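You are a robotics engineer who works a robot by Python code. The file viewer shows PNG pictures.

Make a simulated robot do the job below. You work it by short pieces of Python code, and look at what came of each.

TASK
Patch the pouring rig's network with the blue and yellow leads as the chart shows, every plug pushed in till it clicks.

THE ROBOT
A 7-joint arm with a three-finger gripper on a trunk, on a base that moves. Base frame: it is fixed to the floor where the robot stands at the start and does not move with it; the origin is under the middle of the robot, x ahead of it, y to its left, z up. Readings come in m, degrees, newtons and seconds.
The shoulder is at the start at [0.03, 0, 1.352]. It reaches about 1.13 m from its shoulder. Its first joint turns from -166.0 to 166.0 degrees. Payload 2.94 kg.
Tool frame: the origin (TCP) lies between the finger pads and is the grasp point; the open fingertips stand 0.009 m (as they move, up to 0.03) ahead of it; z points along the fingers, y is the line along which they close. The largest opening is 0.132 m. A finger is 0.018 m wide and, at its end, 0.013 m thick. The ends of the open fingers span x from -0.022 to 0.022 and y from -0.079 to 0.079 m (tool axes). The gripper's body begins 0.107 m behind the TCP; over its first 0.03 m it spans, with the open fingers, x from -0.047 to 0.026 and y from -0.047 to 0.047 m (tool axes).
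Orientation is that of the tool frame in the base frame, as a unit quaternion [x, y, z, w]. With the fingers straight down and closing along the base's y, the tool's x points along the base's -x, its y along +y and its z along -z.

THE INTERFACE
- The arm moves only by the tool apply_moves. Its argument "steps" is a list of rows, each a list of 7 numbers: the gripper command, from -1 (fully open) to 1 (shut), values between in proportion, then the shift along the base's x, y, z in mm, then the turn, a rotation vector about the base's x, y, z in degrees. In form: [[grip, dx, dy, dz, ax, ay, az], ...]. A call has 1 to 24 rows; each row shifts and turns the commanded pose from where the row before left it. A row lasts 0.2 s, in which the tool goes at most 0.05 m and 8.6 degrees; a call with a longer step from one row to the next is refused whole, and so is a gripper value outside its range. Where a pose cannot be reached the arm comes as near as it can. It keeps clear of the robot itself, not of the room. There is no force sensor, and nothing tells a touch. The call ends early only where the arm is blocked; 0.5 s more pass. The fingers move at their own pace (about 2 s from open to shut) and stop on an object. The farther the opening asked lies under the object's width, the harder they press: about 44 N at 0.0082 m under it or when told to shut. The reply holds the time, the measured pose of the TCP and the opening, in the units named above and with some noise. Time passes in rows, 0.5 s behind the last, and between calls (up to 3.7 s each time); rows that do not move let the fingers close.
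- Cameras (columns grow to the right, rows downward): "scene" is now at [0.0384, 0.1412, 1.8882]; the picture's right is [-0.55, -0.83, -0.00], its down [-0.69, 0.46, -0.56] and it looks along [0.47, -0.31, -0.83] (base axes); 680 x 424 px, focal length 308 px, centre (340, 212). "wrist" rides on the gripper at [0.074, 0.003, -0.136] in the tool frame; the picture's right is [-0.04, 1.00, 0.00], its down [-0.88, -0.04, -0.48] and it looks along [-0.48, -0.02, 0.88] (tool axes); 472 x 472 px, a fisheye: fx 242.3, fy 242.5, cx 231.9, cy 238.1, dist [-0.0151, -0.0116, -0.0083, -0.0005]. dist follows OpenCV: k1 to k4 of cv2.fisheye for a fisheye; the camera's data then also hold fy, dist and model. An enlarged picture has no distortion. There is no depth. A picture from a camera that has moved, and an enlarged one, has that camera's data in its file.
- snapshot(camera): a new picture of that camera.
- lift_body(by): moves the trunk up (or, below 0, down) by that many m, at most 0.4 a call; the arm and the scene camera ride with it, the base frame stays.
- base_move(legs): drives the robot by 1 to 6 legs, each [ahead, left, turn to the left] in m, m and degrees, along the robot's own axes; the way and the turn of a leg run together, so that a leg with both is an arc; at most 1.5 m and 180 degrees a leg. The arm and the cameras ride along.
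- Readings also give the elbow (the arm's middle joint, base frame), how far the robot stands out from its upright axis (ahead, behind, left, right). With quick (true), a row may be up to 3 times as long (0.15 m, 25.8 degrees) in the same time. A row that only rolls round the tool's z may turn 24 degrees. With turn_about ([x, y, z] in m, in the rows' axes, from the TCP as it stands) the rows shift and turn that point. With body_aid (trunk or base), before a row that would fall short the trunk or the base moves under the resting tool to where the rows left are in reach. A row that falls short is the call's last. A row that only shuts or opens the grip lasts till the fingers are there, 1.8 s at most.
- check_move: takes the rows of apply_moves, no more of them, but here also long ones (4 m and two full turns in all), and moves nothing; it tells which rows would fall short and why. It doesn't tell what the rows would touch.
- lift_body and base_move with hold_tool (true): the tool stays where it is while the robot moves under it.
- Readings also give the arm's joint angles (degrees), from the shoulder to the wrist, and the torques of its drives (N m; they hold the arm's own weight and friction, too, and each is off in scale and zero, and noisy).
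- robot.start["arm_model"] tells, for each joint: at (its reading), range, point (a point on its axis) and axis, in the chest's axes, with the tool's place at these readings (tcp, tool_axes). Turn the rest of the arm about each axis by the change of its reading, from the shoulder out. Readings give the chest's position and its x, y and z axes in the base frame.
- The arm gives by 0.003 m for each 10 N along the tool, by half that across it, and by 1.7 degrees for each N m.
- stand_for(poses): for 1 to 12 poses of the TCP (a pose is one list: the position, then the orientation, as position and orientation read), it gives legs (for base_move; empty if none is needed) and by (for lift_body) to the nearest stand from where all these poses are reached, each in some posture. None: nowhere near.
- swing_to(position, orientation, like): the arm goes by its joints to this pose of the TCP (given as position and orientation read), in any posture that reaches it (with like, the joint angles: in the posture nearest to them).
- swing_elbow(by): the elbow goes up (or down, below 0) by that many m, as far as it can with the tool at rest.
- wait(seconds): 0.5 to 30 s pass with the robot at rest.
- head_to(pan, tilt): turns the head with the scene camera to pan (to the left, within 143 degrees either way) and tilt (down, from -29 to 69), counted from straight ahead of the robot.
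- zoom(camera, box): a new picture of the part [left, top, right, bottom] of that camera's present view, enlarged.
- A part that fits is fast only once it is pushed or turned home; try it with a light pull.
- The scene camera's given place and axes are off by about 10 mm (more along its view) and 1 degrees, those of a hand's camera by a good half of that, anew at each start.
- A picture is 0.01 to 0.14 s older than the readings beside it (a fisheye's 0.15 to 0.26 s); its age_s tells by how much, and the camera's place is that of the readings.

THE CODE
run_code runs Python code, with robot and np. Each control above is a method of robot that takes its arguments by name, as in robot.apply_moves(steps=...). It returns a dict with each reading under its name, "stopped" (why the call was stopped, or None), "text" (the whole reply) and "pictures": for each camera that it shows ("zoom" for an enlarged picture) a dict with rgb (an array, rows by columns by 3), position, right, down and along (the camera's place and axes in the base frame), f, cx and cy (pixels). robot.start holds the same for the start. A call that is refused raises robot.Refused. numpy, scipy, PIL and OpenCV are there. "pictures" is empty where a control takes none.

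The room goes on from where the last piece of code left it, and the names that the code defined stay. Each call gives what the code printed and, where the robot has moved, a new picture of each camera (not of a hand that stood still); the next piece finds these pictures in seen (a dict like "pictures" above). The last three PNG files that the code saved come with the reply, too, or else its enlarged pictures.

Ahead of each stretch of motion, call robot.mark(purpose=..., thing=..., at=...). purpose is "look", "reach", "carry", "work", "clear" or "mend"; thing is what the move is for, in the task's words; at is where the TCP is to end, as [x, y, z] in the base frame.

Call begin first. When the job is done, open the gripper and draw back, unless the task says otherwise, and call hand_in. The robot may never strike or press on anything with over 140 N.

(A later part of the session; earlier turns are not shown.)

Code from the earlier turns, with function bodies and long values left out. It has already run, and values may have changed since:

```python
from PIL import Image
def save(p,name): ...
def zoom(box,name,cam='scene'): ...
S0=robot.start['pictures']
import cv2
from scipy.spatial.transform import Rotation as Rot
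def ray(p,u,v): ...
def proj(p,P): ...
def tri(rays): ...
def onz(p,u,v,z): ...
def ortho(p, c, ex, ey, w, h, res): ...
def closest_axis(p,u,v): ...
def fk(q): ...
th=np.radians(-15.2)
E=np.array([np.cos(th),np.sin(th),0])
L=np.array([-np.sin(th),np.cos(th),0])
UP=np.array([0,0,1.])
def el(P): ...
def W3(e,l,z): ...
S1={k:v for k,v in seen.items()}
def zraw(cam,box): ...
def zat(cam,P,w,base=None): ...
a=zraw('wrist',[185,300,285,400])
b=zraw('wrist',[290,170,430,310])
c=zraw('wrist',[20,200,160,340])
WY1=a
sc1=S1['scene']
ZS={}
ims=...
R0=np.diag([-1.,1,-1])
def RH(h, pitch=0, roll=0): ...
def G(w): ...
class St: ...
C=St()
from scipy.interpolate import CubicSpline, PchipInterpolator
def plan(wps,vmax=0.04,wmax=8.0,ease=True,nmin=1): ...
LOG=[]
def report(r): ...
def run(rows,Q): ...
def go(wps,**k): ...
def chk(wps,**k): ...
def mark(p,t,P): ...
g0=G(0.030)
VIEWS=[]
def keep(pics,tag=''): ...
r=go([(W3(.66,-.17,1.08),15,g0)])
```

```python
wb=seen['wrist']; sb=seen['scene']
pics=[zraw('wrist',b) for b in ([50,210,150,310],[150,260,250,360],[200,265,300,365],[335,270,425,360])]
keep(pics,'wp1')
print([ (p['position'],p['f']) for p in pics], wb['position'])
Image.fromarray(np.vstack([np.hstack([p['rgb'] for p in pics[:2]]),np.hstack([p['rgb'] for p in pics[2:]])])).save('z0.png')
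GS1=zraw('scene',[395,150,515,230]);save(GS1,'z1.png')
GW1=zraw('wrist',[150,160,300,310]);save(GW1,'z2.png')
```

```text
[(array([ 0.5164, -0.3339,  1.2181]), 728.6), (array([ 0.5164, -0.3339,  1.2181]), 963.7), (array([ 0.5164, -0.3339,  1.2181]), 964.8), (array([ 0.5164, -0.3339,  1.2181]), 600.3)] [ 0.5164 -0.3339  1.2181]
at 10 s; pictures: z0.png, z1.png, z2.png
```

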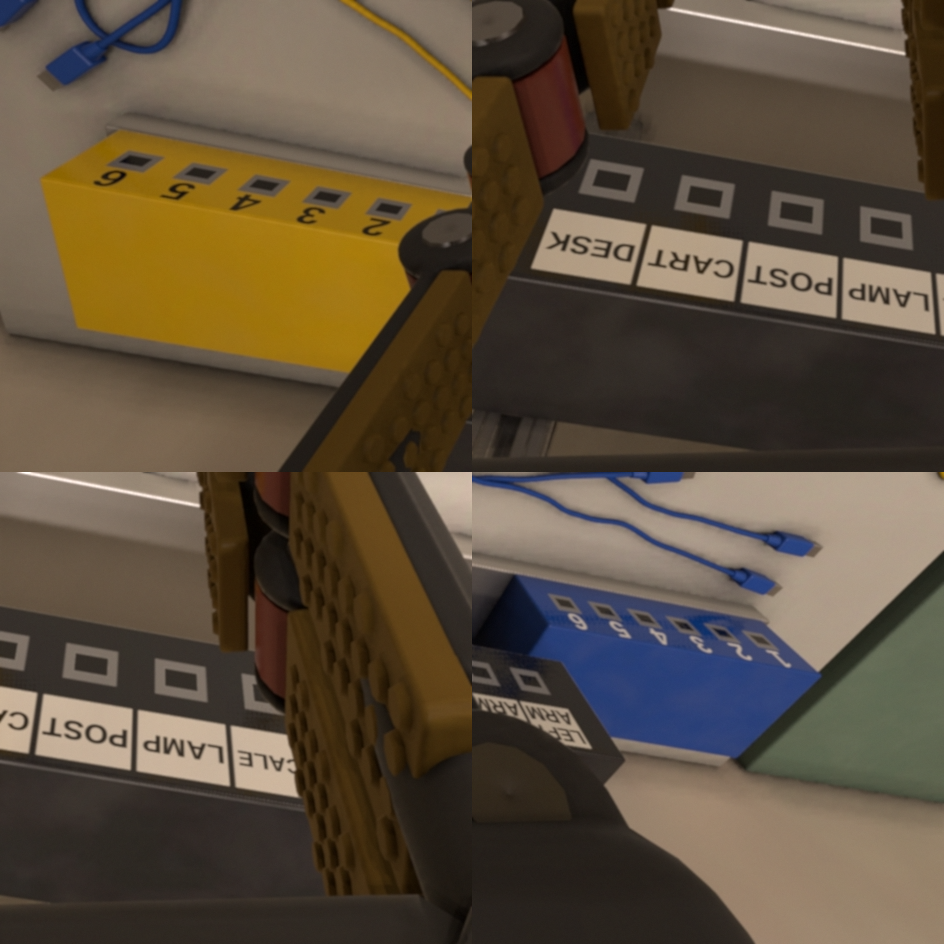

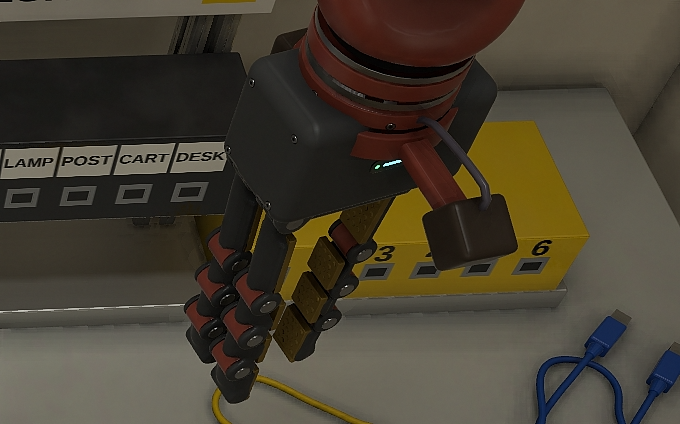

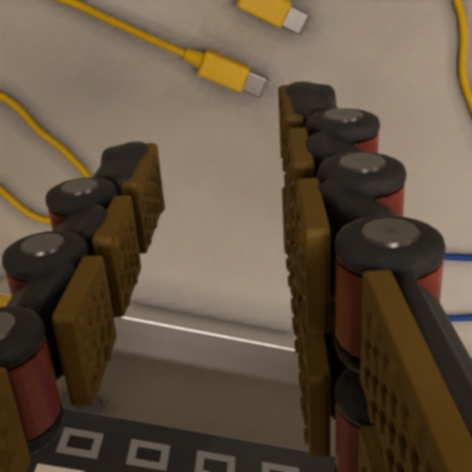

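```python
from scipy.ndimage import gaussian_filter, uniform_filter1d, shift as ndshift, map_coordinates
from scipy.optimize import least_squares
# nominal wrist mount in the tool frame, from the start picture
Rt0=Rot.from_quat(robot.start['orientation']).as_matrix()
def camR(p): 
    M=np.stack([p['right'],p['down'],p['along']],1); U,_,V=np.linalg.svd(M); return U@V
# average the mount over the readings we have
ms=[];ts=[]
for rd,p in [(robot.start,S0['wrist']),(r,wb)]:
    Rt=Rot.from_quat(rd['orientation']).as_matrix(); ms.append(Rt.T@camR(p)); ts.append(Rt.T@(np.array(p['position'])-rd['position']))
print(ms,ts, r['pictures'].keys())
NAMES=['b1','b2','b3','b4','b5','b6','LEFT ARM','RIGHT ARM','HEAD','WRIST','STOP','SCALE','LAMP','POST','CART','DESK','y1','y2','y3','y4','y5','y6']
RIG=dict(th=0.,eb=.913,lb=.3025,zb=.821,ep=.913,lp=-.0465,zp=.9135,ey=.913,ly=-.394,zy=.819,pitch=.038)
def sock(n,g=None):
    g=g or RIG;i=NAMES.index(n)
    if i<6: k='b';o=2.5-i
    elif i<16: k='p';o=4.5-(i-6)
    else: k='y';o=2.5-(i-16)
    o*=g['pitch'];a=np.radians(g['th'])
    return W3(g['e'+k]-o*np.sin(a),g['l'+k]+o*np.cos(a),g['z'+k])
def rectf(p,c,ex,ey,w,h,res):
    nx,ny=int(round(w/res))|1,int(round(h/res))|1
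    a,b=np.meshgrid((np.arange(nx)-nx//2)*res,(np.arange(ny)-ny//2)*res)
    P=np.array(c)+a[...,None]*np.array(ex)+b[...,None]*np.array(ey)
    uv=proj(p,P.reshape(-1,3)).reshape(ny,nx,2).astype(np.float32)-PIXOFF
    H,Wd=p['rgb'].shape[:2]
    ok=(uv[...,0]>1)&(uv[...,0]<Wd-2)&(uv[...,1]>1)&(uv[...,1]<H-2)
    return cv2.remap(p['rgb'],uv[...,0],uv[...,1],cv2.INTER_CUBIC,borderMode=cv2.BORDER_REPLICATE),ok
PIXOFF=0.5
FW,FH,HW,HH=.0216,.0186,.0138,.0096
def findsock(p,P,sr=0.012,res=0.00015,top=False):
    im,ok=rectf(p,P,-L,-UP,FW+2*sr+.004,FH+2*sr+.004,res)
    f=np.log(im.astype(float)+12)
    gx=gaussian_filter(f,(2,2,0),order=(0,1,0));gy=gaussian_filter(f,(2,2,0),order=(1,0,0))
    ax=np.sqrt((gx**2).sum(2))*ok;ay=np.sqrt((gy**2).sum(2))*ok
    mx=gx.mean(2)*ok;my=gy.mean(2)*ok
    def V(a,len_): return uniform_filter1d(a,int(len_*.8/res),axis=0)
    def Hh(a,len_): return uniform_filter1d(a,int(len_*.8/res),axis=1)
    def sh(a,dx,dy): return ndshift(a,(-dy/res,-dx/res),order=1)
    T=[sh(V(ax,FH),-FW/2,0),sh(V(ax,FH),FW/2,0),sh(Hh(ay,FW),0,-FH/2),sh(Hh(ay,FW),0,FH/2),
       sh(V(-mx,HH),-HW/2,0),sh(V(mx,HH),HW/2,0),sh(Hh(-my,HW),0,-HH/2),sh(Hh(my,HW),0,HH/2)]
    T=np.array([np.sqrt(np.clip(t,0,None)) for t in T]);S=T.sum(0)
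    ny,nx=S.shape;k=int(sr/res);S2=np.zeros_like(S);sl=(slice(ny//2-k,ny//2+k+1),slice(nx//2-k,nx//2+k+1));S2[sl]=S[sl]
    v,u=np.unravel_index(S2.argmax(),S.shape)
    du=(S[v,u-1]-S[v,u+1])/(2*(S[v,u-1]-2*S[v,u]+S[v,u+1])+1e-12);dv=(S[v-1,u]-S[v+1,u])/(2*(S[v-1,u]-2*S[v,u]+S[v+1,u])+1e-12)
    du,dv=np.clip([du,dv],-.5,.5)
    Q=P-L*(u+du-nx//2)*res-UP*(v+dv-ny//2)*res
    vis=im.copy()
    for w,h in [(FW,FH),(HW,HH)]:
        for sx in(-1,1):
            for sy in(-1,1): cv2.circle(vis,(int(round(u+sx*w/2/res)),int(round(v+sy*h/2/res))),2,(255,0,0),-1)
    return Q,T[:,v,u].min(),T[:,v,u].mean(),vis
def sheet(ims,name,nc=8,sz=None,labels=None):
    if not ims: return
    h=max(i.shape[0] for i in ims);w=max(i.shape[1] for i in ims)
    if sz: h=int(h*sz/w);w=sz
    nr=(len(ims)+nc-1)//nc;o=np.zeros((nr*h,min(nc,len(ims))*w,3),np.uint8)
    for k,i in enumerate(ims):
        if sz: i=cv2.resize(i,(w,h),interpolation=cv2.INTER_AREA)
        i=i.copy()
        if labels: cv2.putText(i,labels[k],(2,12),0,.42,(0,255,0),1)
        o[k//nc*h:k//nc*h+i.shape[0],k%nc*w:k%nc*w+i.shape[1]]=i
    Image.fromarray(o).save(name)
def inview(p,P,m=12):
    u,v=proj(p,P)[0];H,Wd=p['rgb'].shape[:2]
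    return m<u<Wd-m and m<v<H-m and (P-p['position'])@p['along']>0
ims=[];lab=[];CAND=[]
for vi,pl in [('s1',list(ZS.values())[:4]),(0,VIEWS[0]['pics']),(1,VIEWS[1]['pics'])]:
    done=set()
    for p in pl:
        for n in NAMES:
            if inview(p,sock(n),20) and n not in done:
                Q,mn,me,vis=findsock(p,sock(n),sr=0.017)
                if mn>0.04: done.add(n)
                CAND.append((vi,n,p,Q,mn));ims.append(vis);lab.append(f'{len(CAND)-1} {vi} {n[:5]} {mn:.2f}')
sheet(ims,'z0.png',nc=9,sz=150,labels=lab)
```

```text
[array([[-0.0428, -0.8785, -0.4759],
       [ 0.9991, -0.0372, -0.0213],
       [ 0.001 , -0.4764,  0.8793]]), array([[-0.046 , -0.8791, -0.4743],
       [ 0.9989, -0.0423, -0.0185],
       [-0.0038, -0.4747,  0.8802]])] [array([ 0.0737,  0.003 , -0.1375]), array([ 0.0738,  0.0025, -0.1379])] dict_keys([])
at 10 s; pictures: z0.png
```

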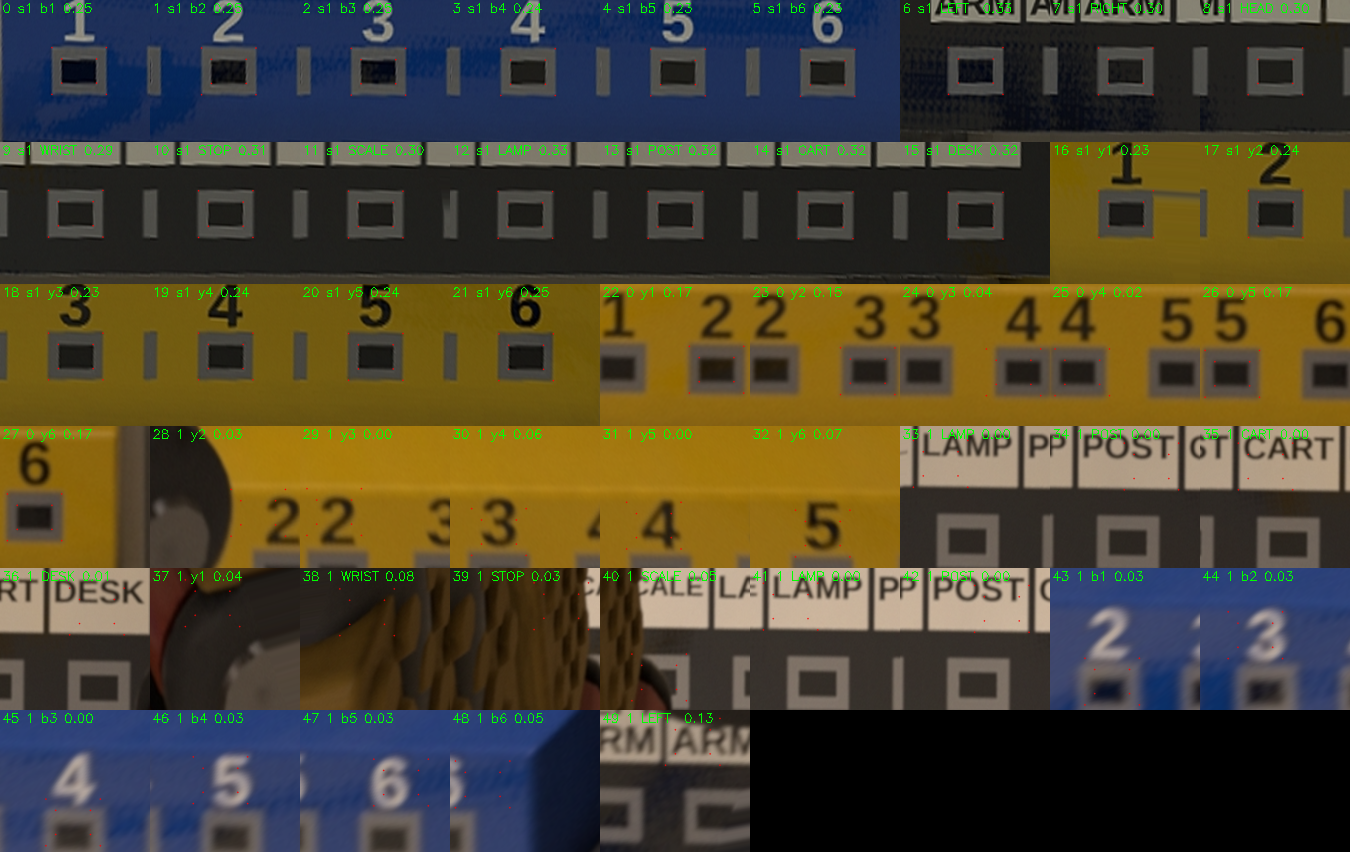

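```python
OBS=[]  # (view key, name, x, y, sigma) with x,y normalised image coords
VP={}   # view key -> (cam, position, R)
def addview(k,cam,p): VP[k]=(cam,np.array(p['position'],float),camR(p))
def norm_xy(p,u,v): return (u-p['cx'])/p['f'],(v-p['cy'])/p['f']
MW=np.zeros(6);MS=np.zeros(6);DV={}
def campose(cam,pos,R,m,d):
    return pos+R@m[:3]+d[:3], Rot.from_rotvec(d[3:]).as_matrix()@R@Rot.from_rotvec(m[3:]).as_matrix()
def cor(p,cam=None,k=None):
    cam=cam or ('wrist' if p['rgb'].shape[1]==472 else 'scene')
    pos,R=campose(cam,np.array(p['position'],float),camR(p),MW if cam=='wrist' else MS,DV.get(k,np.zeros(6)))
    q=dict(p);q.update(position=pos,right=R[:,0],down=R[:,1],along=R[:,2]);return q
RK=list(RIG.keys())
def BA(verbose=True):
    global MW,MS
    ks=list(VP.keys())
    x0=np.r_[[RIG[k] for k in RK],MW,MS,np.concatenate([DV.get(k,np.zeros(6)) for k in ks])]
    byk={k:[o for o in OBS if o[0]==k] for k in ks}
    def f(x,split=False):
        g=dict(zip(RK,x[:11]));mw=x[11:17];ms_=x[17:23];res=[];per={}
        SK={n:sock(n,g) for n in NAMES}
        for i,k in enumerate(ks):
            cam,pos,R=VP[k];d=x[23+6*i:29+6*i]
            pos,R=campose(cam,pos,R,mw if cam=='wrist' else ms_,d)
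            if byk[k]:
                c=(np.array([SK[o[1]] for o in byk[k]])-pos)@R
                ob=np.array([o[2:] for o in byk[k]])
                e=(c[:,:2]/c[:,2:]-ob[:,:2])*c[:,2:]**2/np.linalg.norm(c,axis=1)[:,None]
                per[k]=e*1000;res.append((e/ob[:,2:]).ravel())
            res.append(d[:3]/(0.0006 if cam=='wrist' else .002));res.append(d[3:]/np.radians(0.12 if cam=='wrist' else .15))
        res+= [mw[:3]/.005,mw[3:]/np.radians(.6),ms_[:3]/.012,ms_[3:]/np.radians(1),[(g['eb']-g['ey'])/.001,(g['zb']-g['zy'])/.0005]]
        return per if split else np.concatenate(res)
    s=least_squares(f,x0,loss='soft_l1',f_scale=2,x_scale=np.r_[.1,np.ones(len(x0)-1)*.001]);x=s.x
    RIG.update(zip(RK,x[:11]));MW=x[11:17];MS=x[17:23]
    for i,k in enumerate(ks): DV[k]=x[23+6*i:29+6*i]
    if verbose:
        sd=np.sqrt(np.diag(np.linalg.inv(s.jac.T@s.jac)))
        print({k:round(float(v),4) for k,v in RIG.items()});print('sd',np.round(sd[1:17]*1000,2))
        print('MW',MW[:3]*1000,np.degrees(MW[3:]),'MS',MS[:3]*1000,np.degrees(MS[3:]))
        for k,e in list(f(x,True).items())[-8:]: print(k,len(e),'rms mm',np.sqrt((e**2).mean()).round(2),'max',np.abs(e).max().round(2),np.round(DV[k][:3]*1000,1),np.round(np.degrees(DV[k][3:]),2))
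addview('s1','scene',ZS['blue'])
for vi,n,p,Q,mn in CAND[:22]:
    OBS.append(('s1',n,*norm_xy(p,*proj(p,Q)[0]),0.0003))
addview(0,'wrist',WY1);addview(1,'wrist',pics[0])
for k,p,d in [(0,WY1,dict(y6=(110,151),y4=(208,167),y1=(353,189))),(1,pics[0],dict(y6=(135,161),y2=(388,209))),(1,pics[1],dict(DESK=(139,181),LAMP=(414,228))),(1,pics[3],{'b6':(92,133),'b1':(288,167),'LEFT ARM':(58,208)})]:
    for n,uv in d.items(): OBS.append((k,n,*norm_xy(p,uv[0]+.5,uv[1]+.5),0.001))
BA()
def detect(k,pl,sr=0.005,thr=0.09,sig=0.00015,names=NAMES,show='z0.png'):
    global OBS
    OBS=[o for o in OBS if o[0]!=k];ims=[];lab=[];best={}
    for p in pl:
        q=cor(p,k=k)
        for n in names:
            if inview(q,sock(n),15):
                Q,mn,me,vis=findsock(q,sock(n),sr=sr)
                if n not in best or mn>best[n][0]: best[n]=(mn,Q,q,vis)
    for n,(mn,Q,q,vis) in best.items():
        ims.append(vis);lab.append(f'{k} {n[:5]} {mn:.2f}'+(' ok' if mn>thr else ''))
        if mn>thr: OBS.append((k,n,*norm_xy(q,*proj(q,Q)[0]),sig+0.0003*np.linalg.norm(Q-q['position'])))
    return ims,lab
i0,l0=detect(0,[WY1]);i1,l1=detect(1,pics);sheet(i0+i1,'z0.png',nc=8,sz=160,labels=l0+l1)
BA()
```

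```text
{'th': -0.0299, 'eb': 0.8676, 'lb': 0.272, 'zb': 0.8577, 'ep': 0.8667, 'lp': -0.0566, 'zp': 0.9471, 'ey': 0.8671, 'ly': -0.3854, 'zy': 0.8576, 'pitch': 0.0359}
sd [6.04 6.2  6.46 5.8  5.35 6.15 6.01 5.59 6.46 0.26 5.   4.87 4.72 6.89 3.7  3.17]
MW [ 2.4668  1.4549 -0.9351] [-0.422  -0.3064 -0.5151] MS [18.3975  6.2575  6.1023] [-0.2193  0.0681 -0.0877]
s1 22 rms mm 0.03 max 0.08 [-0.2 -0.4 -0.2] [-0.    0.01  0.  ]
0 3 rms mm 0.29 max 0.44 [ 0.1 -0.2  0.1] [-0.05 -0.07 -0.07]
1 7 rms mm 0.44 max 1.46 [-0.1  0.2 -0.1] [0.03 0.06 0.08]
{'th': -0.0436, 'eb': 0.8678, 'lb': 0.2727, 'zb': 0.856, 'ep': 0.867, 'lp': -0.0567, 'zp': 0.9453, 'ey': 0.8672, 'ly': -0.3863, 'zy': 0.8559, 'pitch': 0.036}
sd [5.94 5.55 5.6  5.64 5.08 5.45 5.92 5.16 5.63 0.17 4.95 4.84 4.69 5.75 2.51 2.43]
MW [ 2.2488  1.8912 -0.8682] [-0.2893 -0.3646 -0.5486] MS [17.6627  9.1415  4.9905] [-0.117   0.0936 -0.0718]
s1 22 rms mm 0.03 max 0.08 [-0.2 -0.3 -0.3] [-0.  0. -0.]
0 6 rms mm 0.06 max 0.16 [ 0.2 -0.2  0.1] [-0.08 -0.09 -0.09]
1 17 rms mm 0.08 max 0.19 [-0.1  0.3 -0.1] [0.06 0.07 0.11]
at 10 s; pictures: z0.png
```

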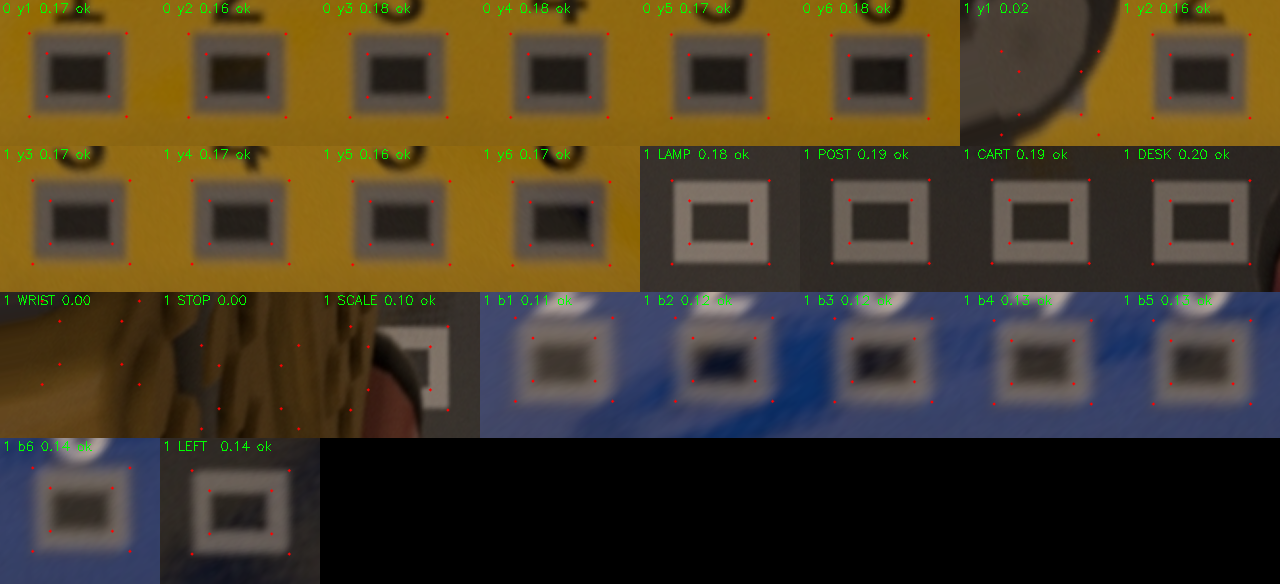

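```python
FW,FH,HW,HH=.0204,.0176,.0130,.0091
OBS=[o for o in OBS if not(o[0]==1 and o[1]=='SCALE')]
zl=cor(ZS['left'],k='s1');w3=cor(pics[3],k=1)
save(ZS['left'],'z0.png')
pw=zraw('wrist',[365,235,445,315]);save(pw,'z1.png')
ims=[ortho(q,W3(.78,.29,.82),-L,-E,0.3,0.2,0.0004) for q in (zl,cor(pw,k=1))]
Image.fromarray(np.vstack(ims)).save('z2.png')
```

```text
at 10 s; pictures: z0.png, z1.png, z2.png
```

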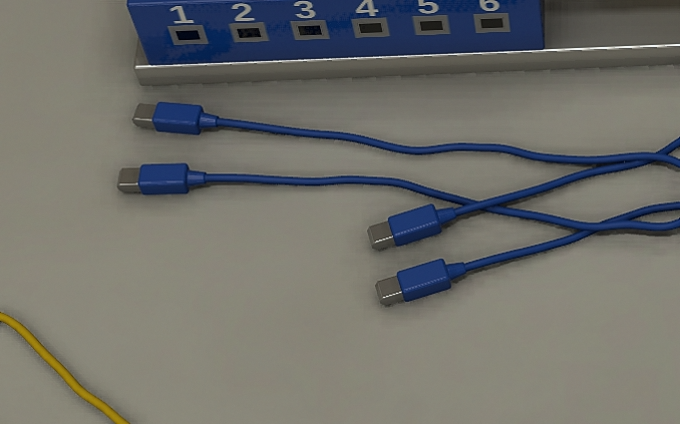

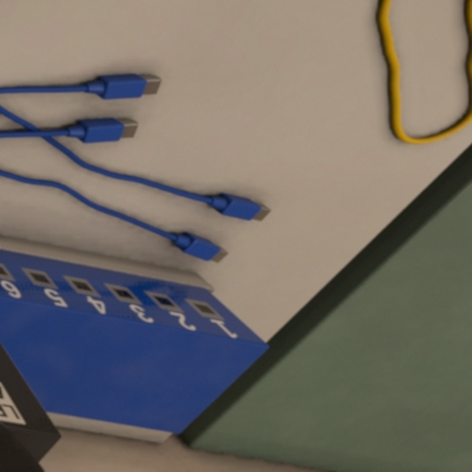

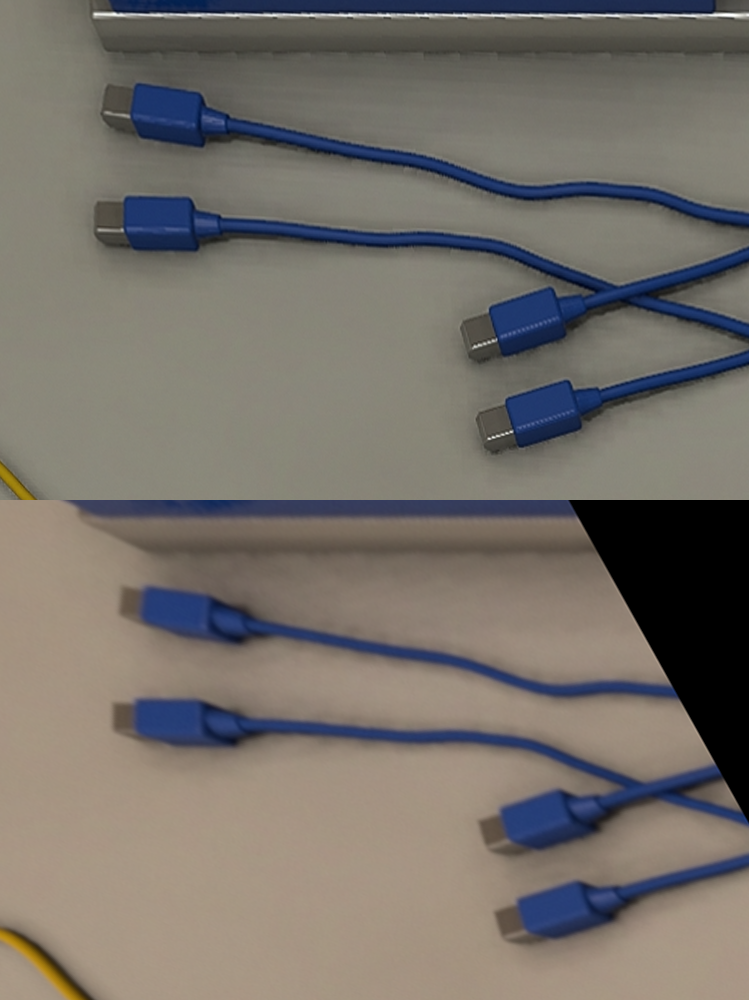

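```python
mark('reach','blue lead, first plug',W3(.837,.365,.835))
r=go([(W3(.745,.16,1.02),45,g0)])
def look(k,boxes=None,pts=None,w=80,sr=0.004,show='z0.png',ba=True,thr=0.11):
    base=robot.snapshot(camera='wrist')['pictures']['wrist'];bc=cor(base,'wrist')
    if boxes is None:
        boxes=[];cov=[]
        for n in (pts or NAMES):
            u,v=proj(bc,sock(n))[0]
            if np.hypot(u-232,v-238)>215 or v>345: continue
            if any(b[0]+10<u<b[2]-10 and b[1]+10<v<b[3]-10 for b in boxes): continue
            boxes.append([np.clip(u-w/2,0,472-w),np.clip(v-w/2,0,472-w),np.clip(u-w/2,0,472-w)+w,np.clip(v-w/2,0,472-w)+w])
    pl=[zraw('wrist',b) for b in boxes]
    if not pl: print('no sockets in view');return base
    keep(pl,k);addview(k,'wrist',pl[0]);DV.pop(k,None)
    ims,lab=detect(k,pl,sr=sr,thr=thr,names=pts or NAMES)
    if show: sheet(ims,show,nc=8,sz=160,labels=lab)
    if ba: BA()
    return base
b2=look(2,sr=0.008)
```

```text
t=12.8 cmd elz=[0.745 0.16  1.02 ] h=45.0 err_mm=[-2.7  1.5  0.3] rot=[ 0.    0.   -0.14] open=0.03 stop=None q=[-4.4, 17.2, 22.1, 93.6, 0.2, 46.8, -25.3] trunk=1.1826
{'th': -0.0852, 'eb': 0.8763, 'lb': 0.2879, 'zb': 0.8547, 'ep': 0.8759, 'lp': -0.0418, 'zp': 0.944, 'ey': 0.8752, 'ly': -0.372, 'zy': 0.8547, 'pitch': 0.036}
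sd [4.97 2.98 5.75 4.81 3.19 5.67 5.1  4.15 5.77 0.16 3.58 4.02 4.89 3.87 2.52 2.44]
MW [15.2575 14.041   3.5349] [ 0.0617 -0.3988 -0.4797] MS [ 0.9085 -3.0867  9.155 ] [-0.4937  0.1767 -0.0532]
s1 22 rms mm 0.05 max 0.1 [ 0.2 -0.1 -0.1] [-0.    0.01 -0.  ]
0 6 rms mm 0.05 max 0.13 [ 0.1 -0.3  0.2] [-0.07 -0.12 -0.11]
1 16 rms mm 0.07 max 0.18 [ 0.1  0.  -0.8] [0.11 0.09 0.12]
2 6 rms mm 0.07 max 0.12 [-0.3  0.2  0.5] [-0.06  0.   -0.  ]
at 13 s; pictures: scene, wrist, z0.png
```

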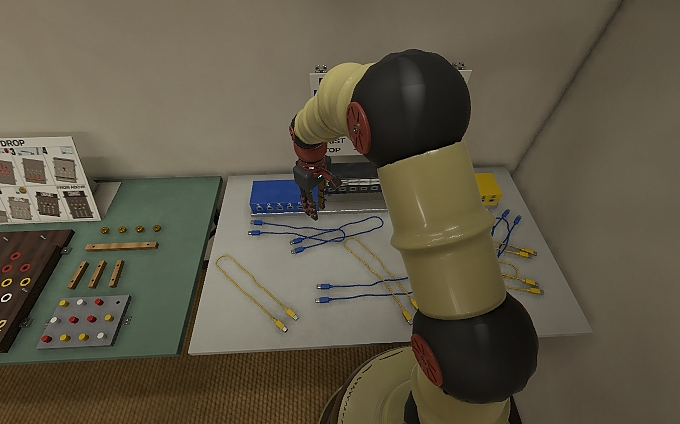

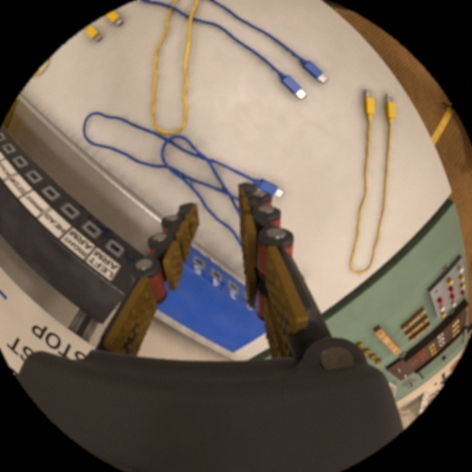

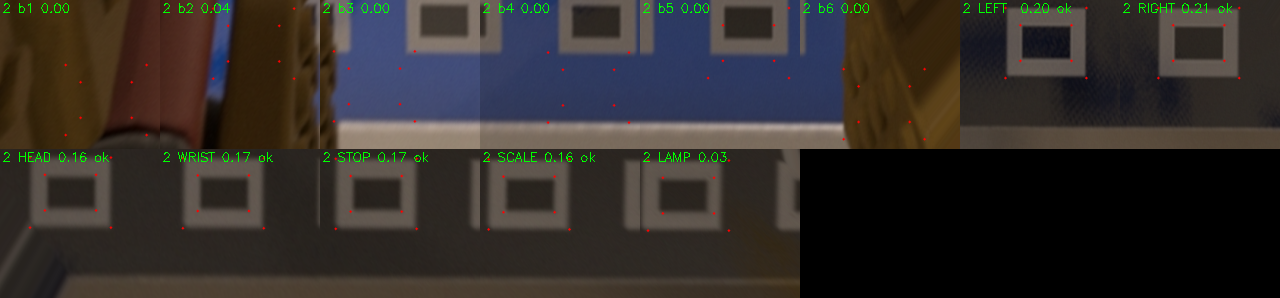

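```python
ims,lab=detect(2,VIEWS[-1]['pics'],sr=0.005,thr=0.11);sheet(ims,'z0.png',nc=8,sz=160,labels=lab);BA()
sb2=robot.snapshot(camera='scene')['pictures']['scene']
GS2=zraw('scene',[275,150,365,226]);
def toolpts(op,tip=0.03):
    pts=[]
    for x,y in [(.022,1),(.004,1),(-.004,1),(-.022,1),(.009,-1),(-.009,-1)]:
        pts.append([x,y*op/2,tip])
    return np.array(pts)
def draw(p,P,col=(255,0,0),im=None,s=1,rad=2):
    im=im if im is not None else cv2.resize(p['rgb'],None,fx=s,fy=s,interpolation=cv2.INTER_CUBIC)
    for u,v in proj(p,P): cv2.circle(im,(int(round(u*s-.5)),int(round(v*s-.5))),rad,col,-1)
    return im
Pm=np.array(r['position']);T=toolpts(.03)@C.R.T+Pm
im=draw(cor(GS2,k='s1'),T,s=2);Image.fromarray(im).save('z1.png')
GW2=zraw('wrist',[170,160,290,280]);im=draw(cor(GW2,k=2),T,s=2);im=draw(GW2,T,(0,255,0),im,s=2);Image.fromarray(im).save('z2.png')
```

```text
{'th': -0.081, 'eb': 0.8757, 'lb': 0.2889, 'zb': 0.8547, 'ep': 0.8752, 'lp': -0.0406, 'zp': 0.944, 'ey': 0.8744, 'ly': -0.3707, 'zy': 0.8547, 'pitch': 0.036}
sd [4.91 2.93 5.69 4.74 3.13 5.61 5.03 4.11 5.71 0.16 3.49 3.93 4.82 3.62 2.41 2.4 ]
MW [16.6063 13.669   3.2034] [ 0.0336 -0.3566 -0.5154] MS [-0.6455 -1.3815  9.2869] [-0.4317  0.2025 -0.0455]
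s1 22 rms mm 0.05 max 0.14 [ 0.2 -0.  -0.2] [-0.    0.01 -0.  ]
0 6 rms mm 0.05 max 0.14 [ 0.1 -0.3  0.1] [-0.09 -0.1  -0.14]
1 16 rms mm 0.07 max 0.16 [ 0.1  0.1 -1.1] [0.08 0.1  0.06]
2 10 rms mm 0.04 max 0.11 [-0.3  0.2  0.8] [-0.01 -0.    0.08]
at 13 s; pictures: z0.png, z1.png, z2.png
```

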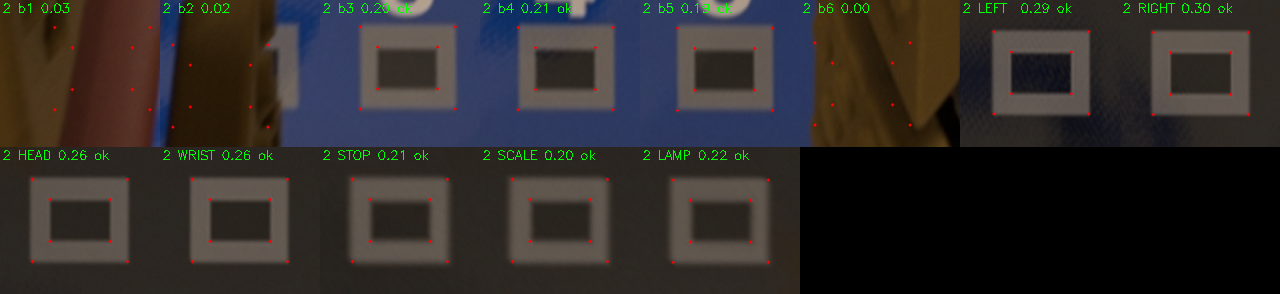

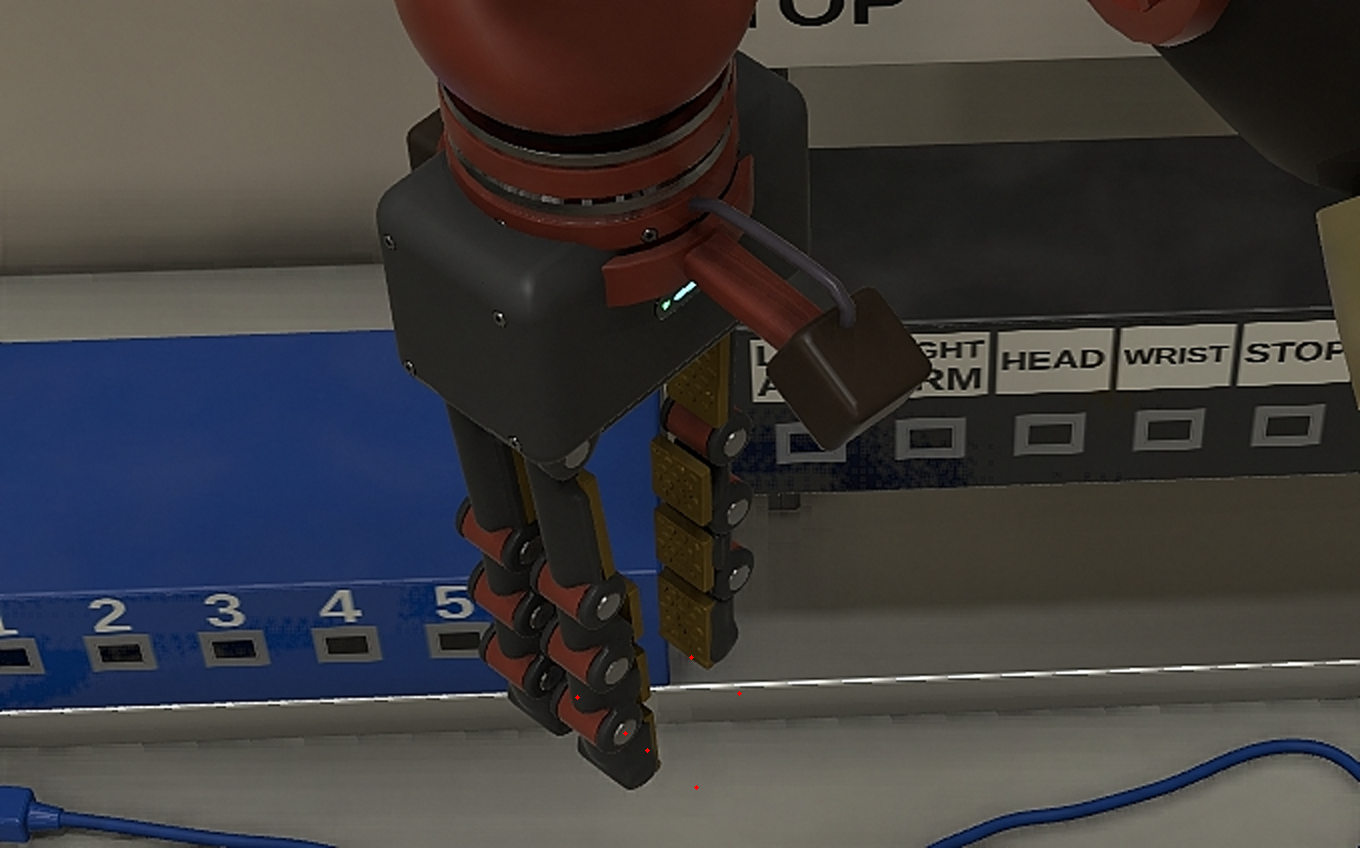

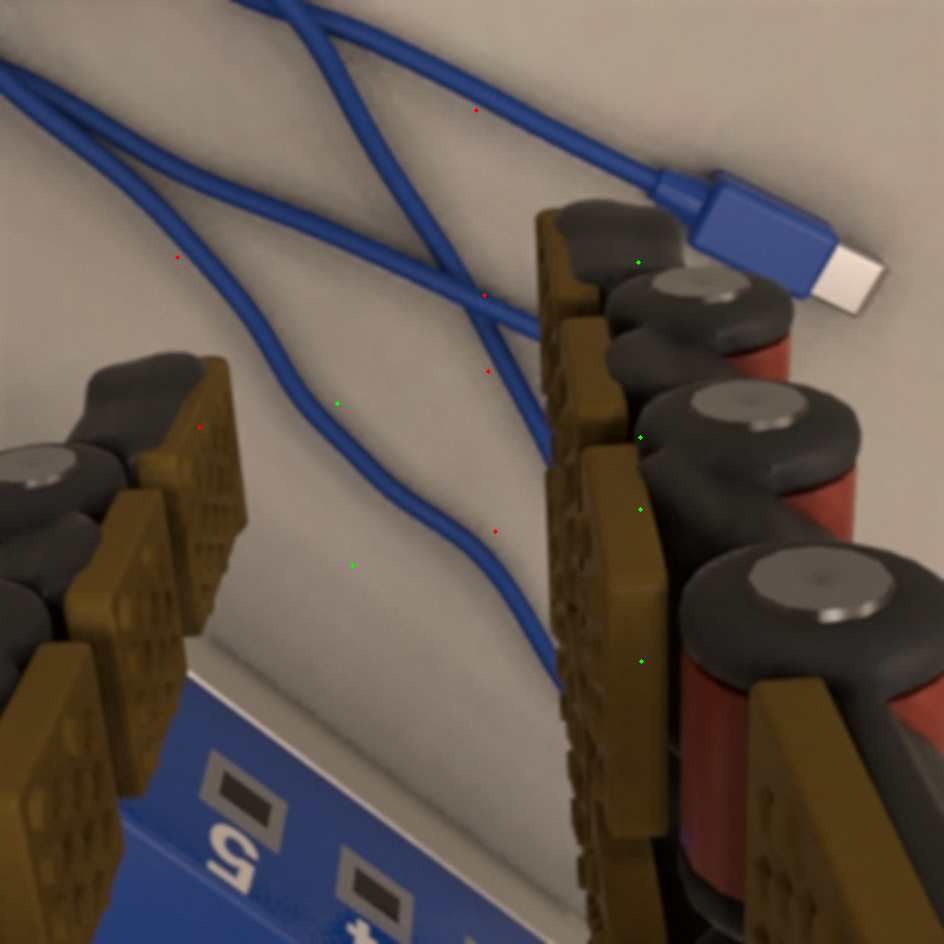

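```python
def crop(p,u,v,hw=40,s=6,grid=10):
    im=p['rgb'];u0,v0=max(0,int(u-hw)),max(0,int(v-hw))
    c_=im[v0:v0+2*hw,u0:u0+2*hw].astype(float);c_=np.clip(255*(c_/255)**0.6,0,255).astype(np.uint8)
    o=cv2.resize(c_,None,fx=s,fy=s,interpolation=cv2.INTER_CUBIC)
    for x in range((u0//grid+1)*grid,u0+2*hw,grid):
        cv2.line(o,((x-u0)*s,0),((x-u0)*s,8),(0,255,0),1);cv2.putText(o,str(x),((x-u0)*s-12,20),0,.4,(0,255,0),1)
    for y in range((v0//grid+1)*grid,v0+2*hw,grid):
        cv2.line(o,(0,(y-v0)*s),(8,(y-v0)*s),(0,255,0),1);cv2.putText(o,str(y),(10,(y-v0)*s+4),0,.4,(0,255,0),1)
    return o
FOb,FOc=b,c
GW3=zraw('wrist',[180,175,260,255])
sheet([crop(FOb,80,160,50,5),crop(FOb,75,240,50,5),crop(FOc,385,135,50,5)],'z0.png',nc=3)
im=cv2.resize(np.clip(255*(GW3['rgb']/255)**.6,0,255).astype(np.uint8),None,fx=2,fy=2,interpolation=cv2.INTER_CUBIC);Image.fromarray(im).save('z1.png')
```

```text
at 13 s; pictures: z0.png, z1.png
```

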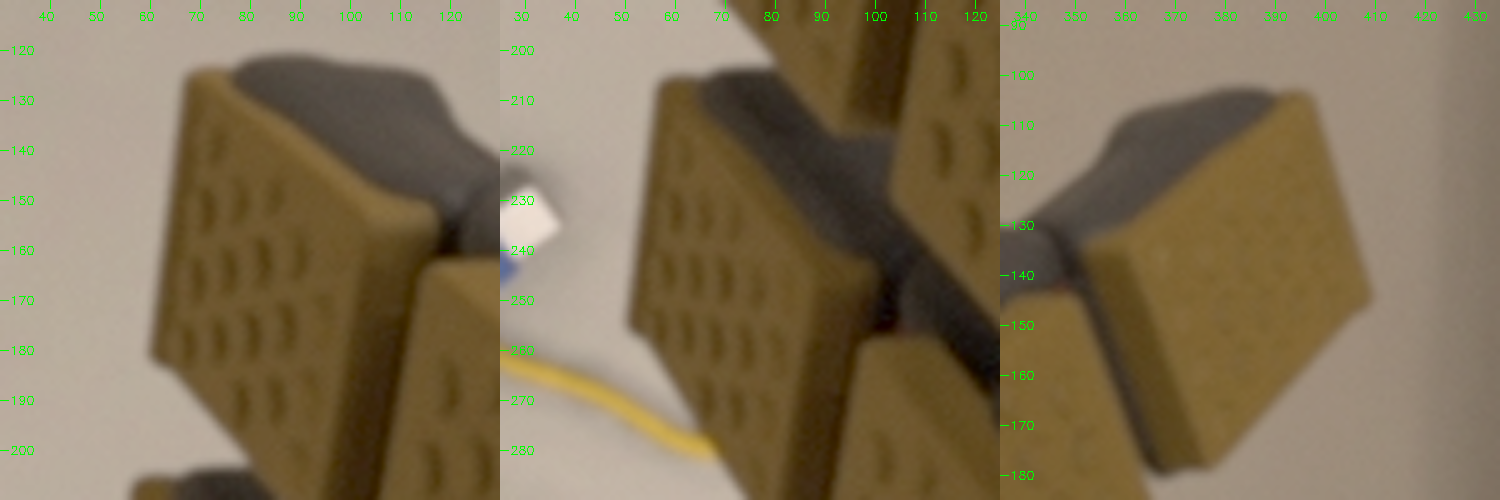

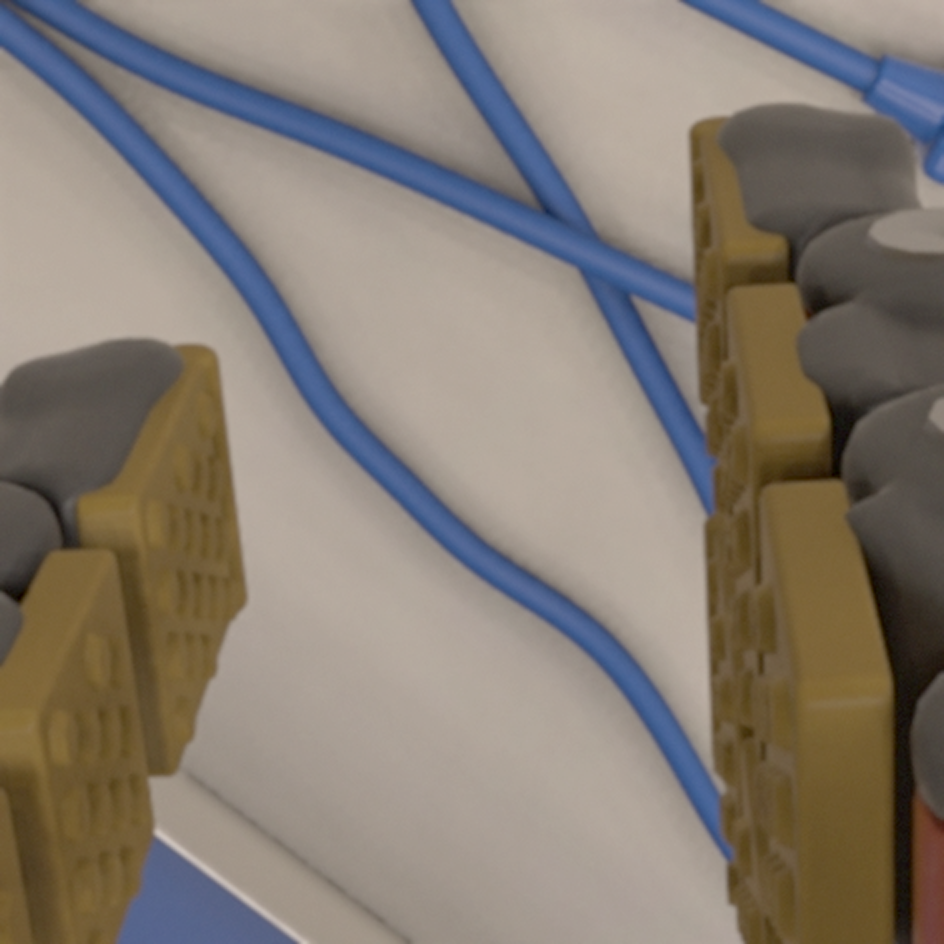

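```python
for v in VIEWS:
    p=v['pics'][0];print(v['tag'],v['R'].T@(p['position']-v['P']),np.degrees(Rot.from_matrix(v['R'].T@camR(p)@ms[0].T).as_rotvec()))
RM=ms[0].copy();TM=np.array([.0738,.0028,-.1365])
FOBS=[]
for p,uv,x,sy,op in [(FOb,(67,124),.022,1,.1319),(FOb,(60,182),.004,1,.1319),(FOb,(56.5,205),-.004,1,.1319),(FOb,(50.5,256),-.022,1,.1319),(FOc,(397.5,102.5),.009,-1,.1319),(FOc,(410,145),-.009,-1,.1319),
   (GW3,(344.5,60),.022,1,.03),(GW3,(350.5,200),.004,1,.03),(GW3,(108,172.5),.009,-1,.03),(GW3,(124,301),-.009,-1,.03)]:
    FOBS.append((*norm_xy(p,*uv),x,sy*op/2,op))
FOBS=np.array(FOBS)
def fres(m,tip30,tipo=0.009,sx=1,dy=0):
    pos,R=campose('w',TM,RM,m,np.zeros(6))
    P=np.c_[FOBS[:,2]*sx,FOBS[:,3]+np.sign(FOBS[:,3])*dy,np.where(FOBS[:,4]>.1,tipo,tip30)];c_=(P-pos)@R
    return (c_[:,:2]/c_[:,2:]-FOBS[:,:2])*c_[:,2:]
s=least_squares(lambda x:np.r_[fres(x[:6],x[6],.009,1,x[7]).ravel()/.0003,x[:3]/.006,x[3:6]/np.radians(.6),x[7]/.0007],np.r_[np.zeros(6),.03,0])
print(s.x[:3]*1000,np.degrees(s.x[3:6]),s.x[6:]);print(np.round(fres(s.x[:6],s.x[6],.009,1,s.x[7])*1000,2));print(np.sqrt(np.diag(np.linalg.inv(s.jac.T@s.jac)))*1000)
```

```text
stand [ 0.0745  0.0029 -0.1357] [-0.1437  0.057   0.0379]
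wp1 [ 0.0759  0.0029 -0.1381] [-0.0469  0.2106  0.0953]
2 [ 0.0751  0.0058 -0.1372] [-0.0942  0.0126  0.2908]
[10.5114  4.3057  3.7463] [ 0.1275 -0.1746  0.1304] [0.0296 0.0002]
[[ 0.17 -0.02]
 [-0.07 -0.03]
 [ 0.02  0.21]
 [-0.21 -0.24]
 [-0.1   0.05]
 [-0.03 -0.01]
 [ 0.13 -0.  ]
 [-0.03 -0.05]
 [ 0.1   0.01]
 [ 0.05  0.08]]
[1.4268 1.4066 0.5532 8.6849 7.7544 1.967  0.7204 0.1978]
at 13 s; pictures: none, as the robot has not moved
```

```python
TIP=[.0296,0.0002]
SIGP,SIGR=0.001,0.15
def BA(verbose=True,last=6):
    global MW,MS
    ks=list(VP.keys())
    x0=np.r_[[RIG[k] for k in RK],MW,MS,np.concatenate([DV.get(k,np.zeros(6)) for k in ks]),TIP]
    byk={k:[o for o in OBS if o[0]==k] for k in ks}
    idx={k:np.array([NAMES.index(o[1]) for o in byk[k]],int) for k in ks};ob={k:np.array([o[2:] for o in byk[k]]) for k in ks}
    def f(x,split=False):
        g=dict(zip(RK,x[:11]));mw=x[11:17];ms_=x[17:23];res=[];per={}
        SK=np.array([sock(n,g) for n in NAMES])
        D=x[23:-2].reshape(-1,6);DR=Rot.from_rotvec(D[:,3:]).as_matrix()
        Mw=Rot.from_rotvec(mw[3:]).as_matrix();Ms=Rot.from_rotvec(ms_[3:]).as_matrix()
        for i,k in enumerate(ks):
            cam,pos,R=VP[k];d=D[i];w=cam=='wrist'
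            pos=pos+R@(mw if w else ms_)[:3]+d[:3];R=DR[i]@R@(Mw if w else Ms)
            if byk[k]:
                c=(SK[idx[k]]-pos)@R;o=ob[k]
                e=(c[:,:2]/c[:,2:]-o[:,:2])*c[:,2:]**2/np.linalg.norm(c,axis=1)[:,None]
                per[k]=e*1000;res.append((e/o[:,2:]).ravel())
            res.append(d[:3]/(SIGP if w else .002));res.append(d[3:]/np.radians(SIGR))
        fr=fres(mw,x[-2],.009,1,x[-1]);per['fingers']=fr*1000
        res+= [fr.ravel()/.0003,[x[-1]/.0007],mw[:3]/.006,mw[3:]/np.radians(.6),ms_[:3]/.012,ms_[3:]/np.radians(1),[(g['eb']-g['ey'])/.0003,(g['zb']-g['zy'])/.0002]]
        return per if split else np.concatenate(res)
    s=least_squares(f,x0,loss='soft_l1',f_scale=2,x_scale=np.r_[.1,np.ones(len(x0)-1)*.001],max_nfev=25);x=s.x
    RIG.update(zip(RK,x[:11]));MW=x[11:17];MS=x[17:23];TIP[:]=x[-2:]
    for i,k in enumerate(ks): DV[k]=x[23+6*i:29+6*i]
    if verbose:
        sd=np.sqrt(np.diag(np.linalg.inv(s.jac.T@s.jac)))
        print({k:round(float(v),5) for k,v in RIG.items()});print('sd',np.round(sd[1:17]*1000,2))
        print('MW',MW[:3]*1000,np.degrees(MW[3:]),'MS',MS[:3]*1000,np.degrees(MS[3:]),'tip',TIP)
        for k,e in list(f(x,True).items())[-last:]: print(k,len(e),'rms mm',np.sqrt((e**2).mean()).round(2),'max',np.abs(e).max().round(2),*((np.round(el(DV[k][:3])*1000,1),np.round(np.degrees(el(DV[k][3:])),2)) if k in DV else ()))
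BA()
Pm=np.array(r['position']);T=toolpts(.03,TIP[0])@C.R.T+Pm
im=draw(cor(GS2,k='s1'),T,s=2);Image.fromarray(im).save('z1.png')
```

```text
{'th': -0.03486, 'eb': 0.86965, 'lb': 0.28134, 'zb': 0.84829, 'ep': 0.86968, 'lp': -0.04839, 'zp': 0.93782, 'ey': 0.86933, 'ly': -0.37894, 'zy': 0.84824, 'pitch': 0.03602}
sd [1.93 2.07 1.88 1.69 1.09 1.61 1.93 1.36 1.89 0.14 0.51 0.65 0.57 3.97 2.75 1.8 ]
MW [11.1684  4.6595  4.0207] [ 0.2261 -0.3599 -0.1833] MS [ 7.3705  3.6586 10.1248] [-0.584   0.1938 -0.1062] tip [np.float64(0.029179582093368617), np.float64(8.338770709671509e-05)]
s1 22 rms mm 0.06 max 0.15 [ 0.1 -0.2 -0.3] [-0.    0.01 -0.  ]
0 6 rms mm 0.11 max 0.26 [ 0.7 -0.3  0.4] [-0.18 -0.23 -0.01]
1 16 rms mm 0.08 max 0.18 [ 1.1 -0.9 -1.6] [-0.09 -0.01  0.4 ]
2 10 rms mm 0.05 max 0.13 [-2.4  1.6  1. ] [-0.    0.16  0.35]
fingers 10 rms mm 0.21 max 0.49
at 13 s; pictures: z1.png
```

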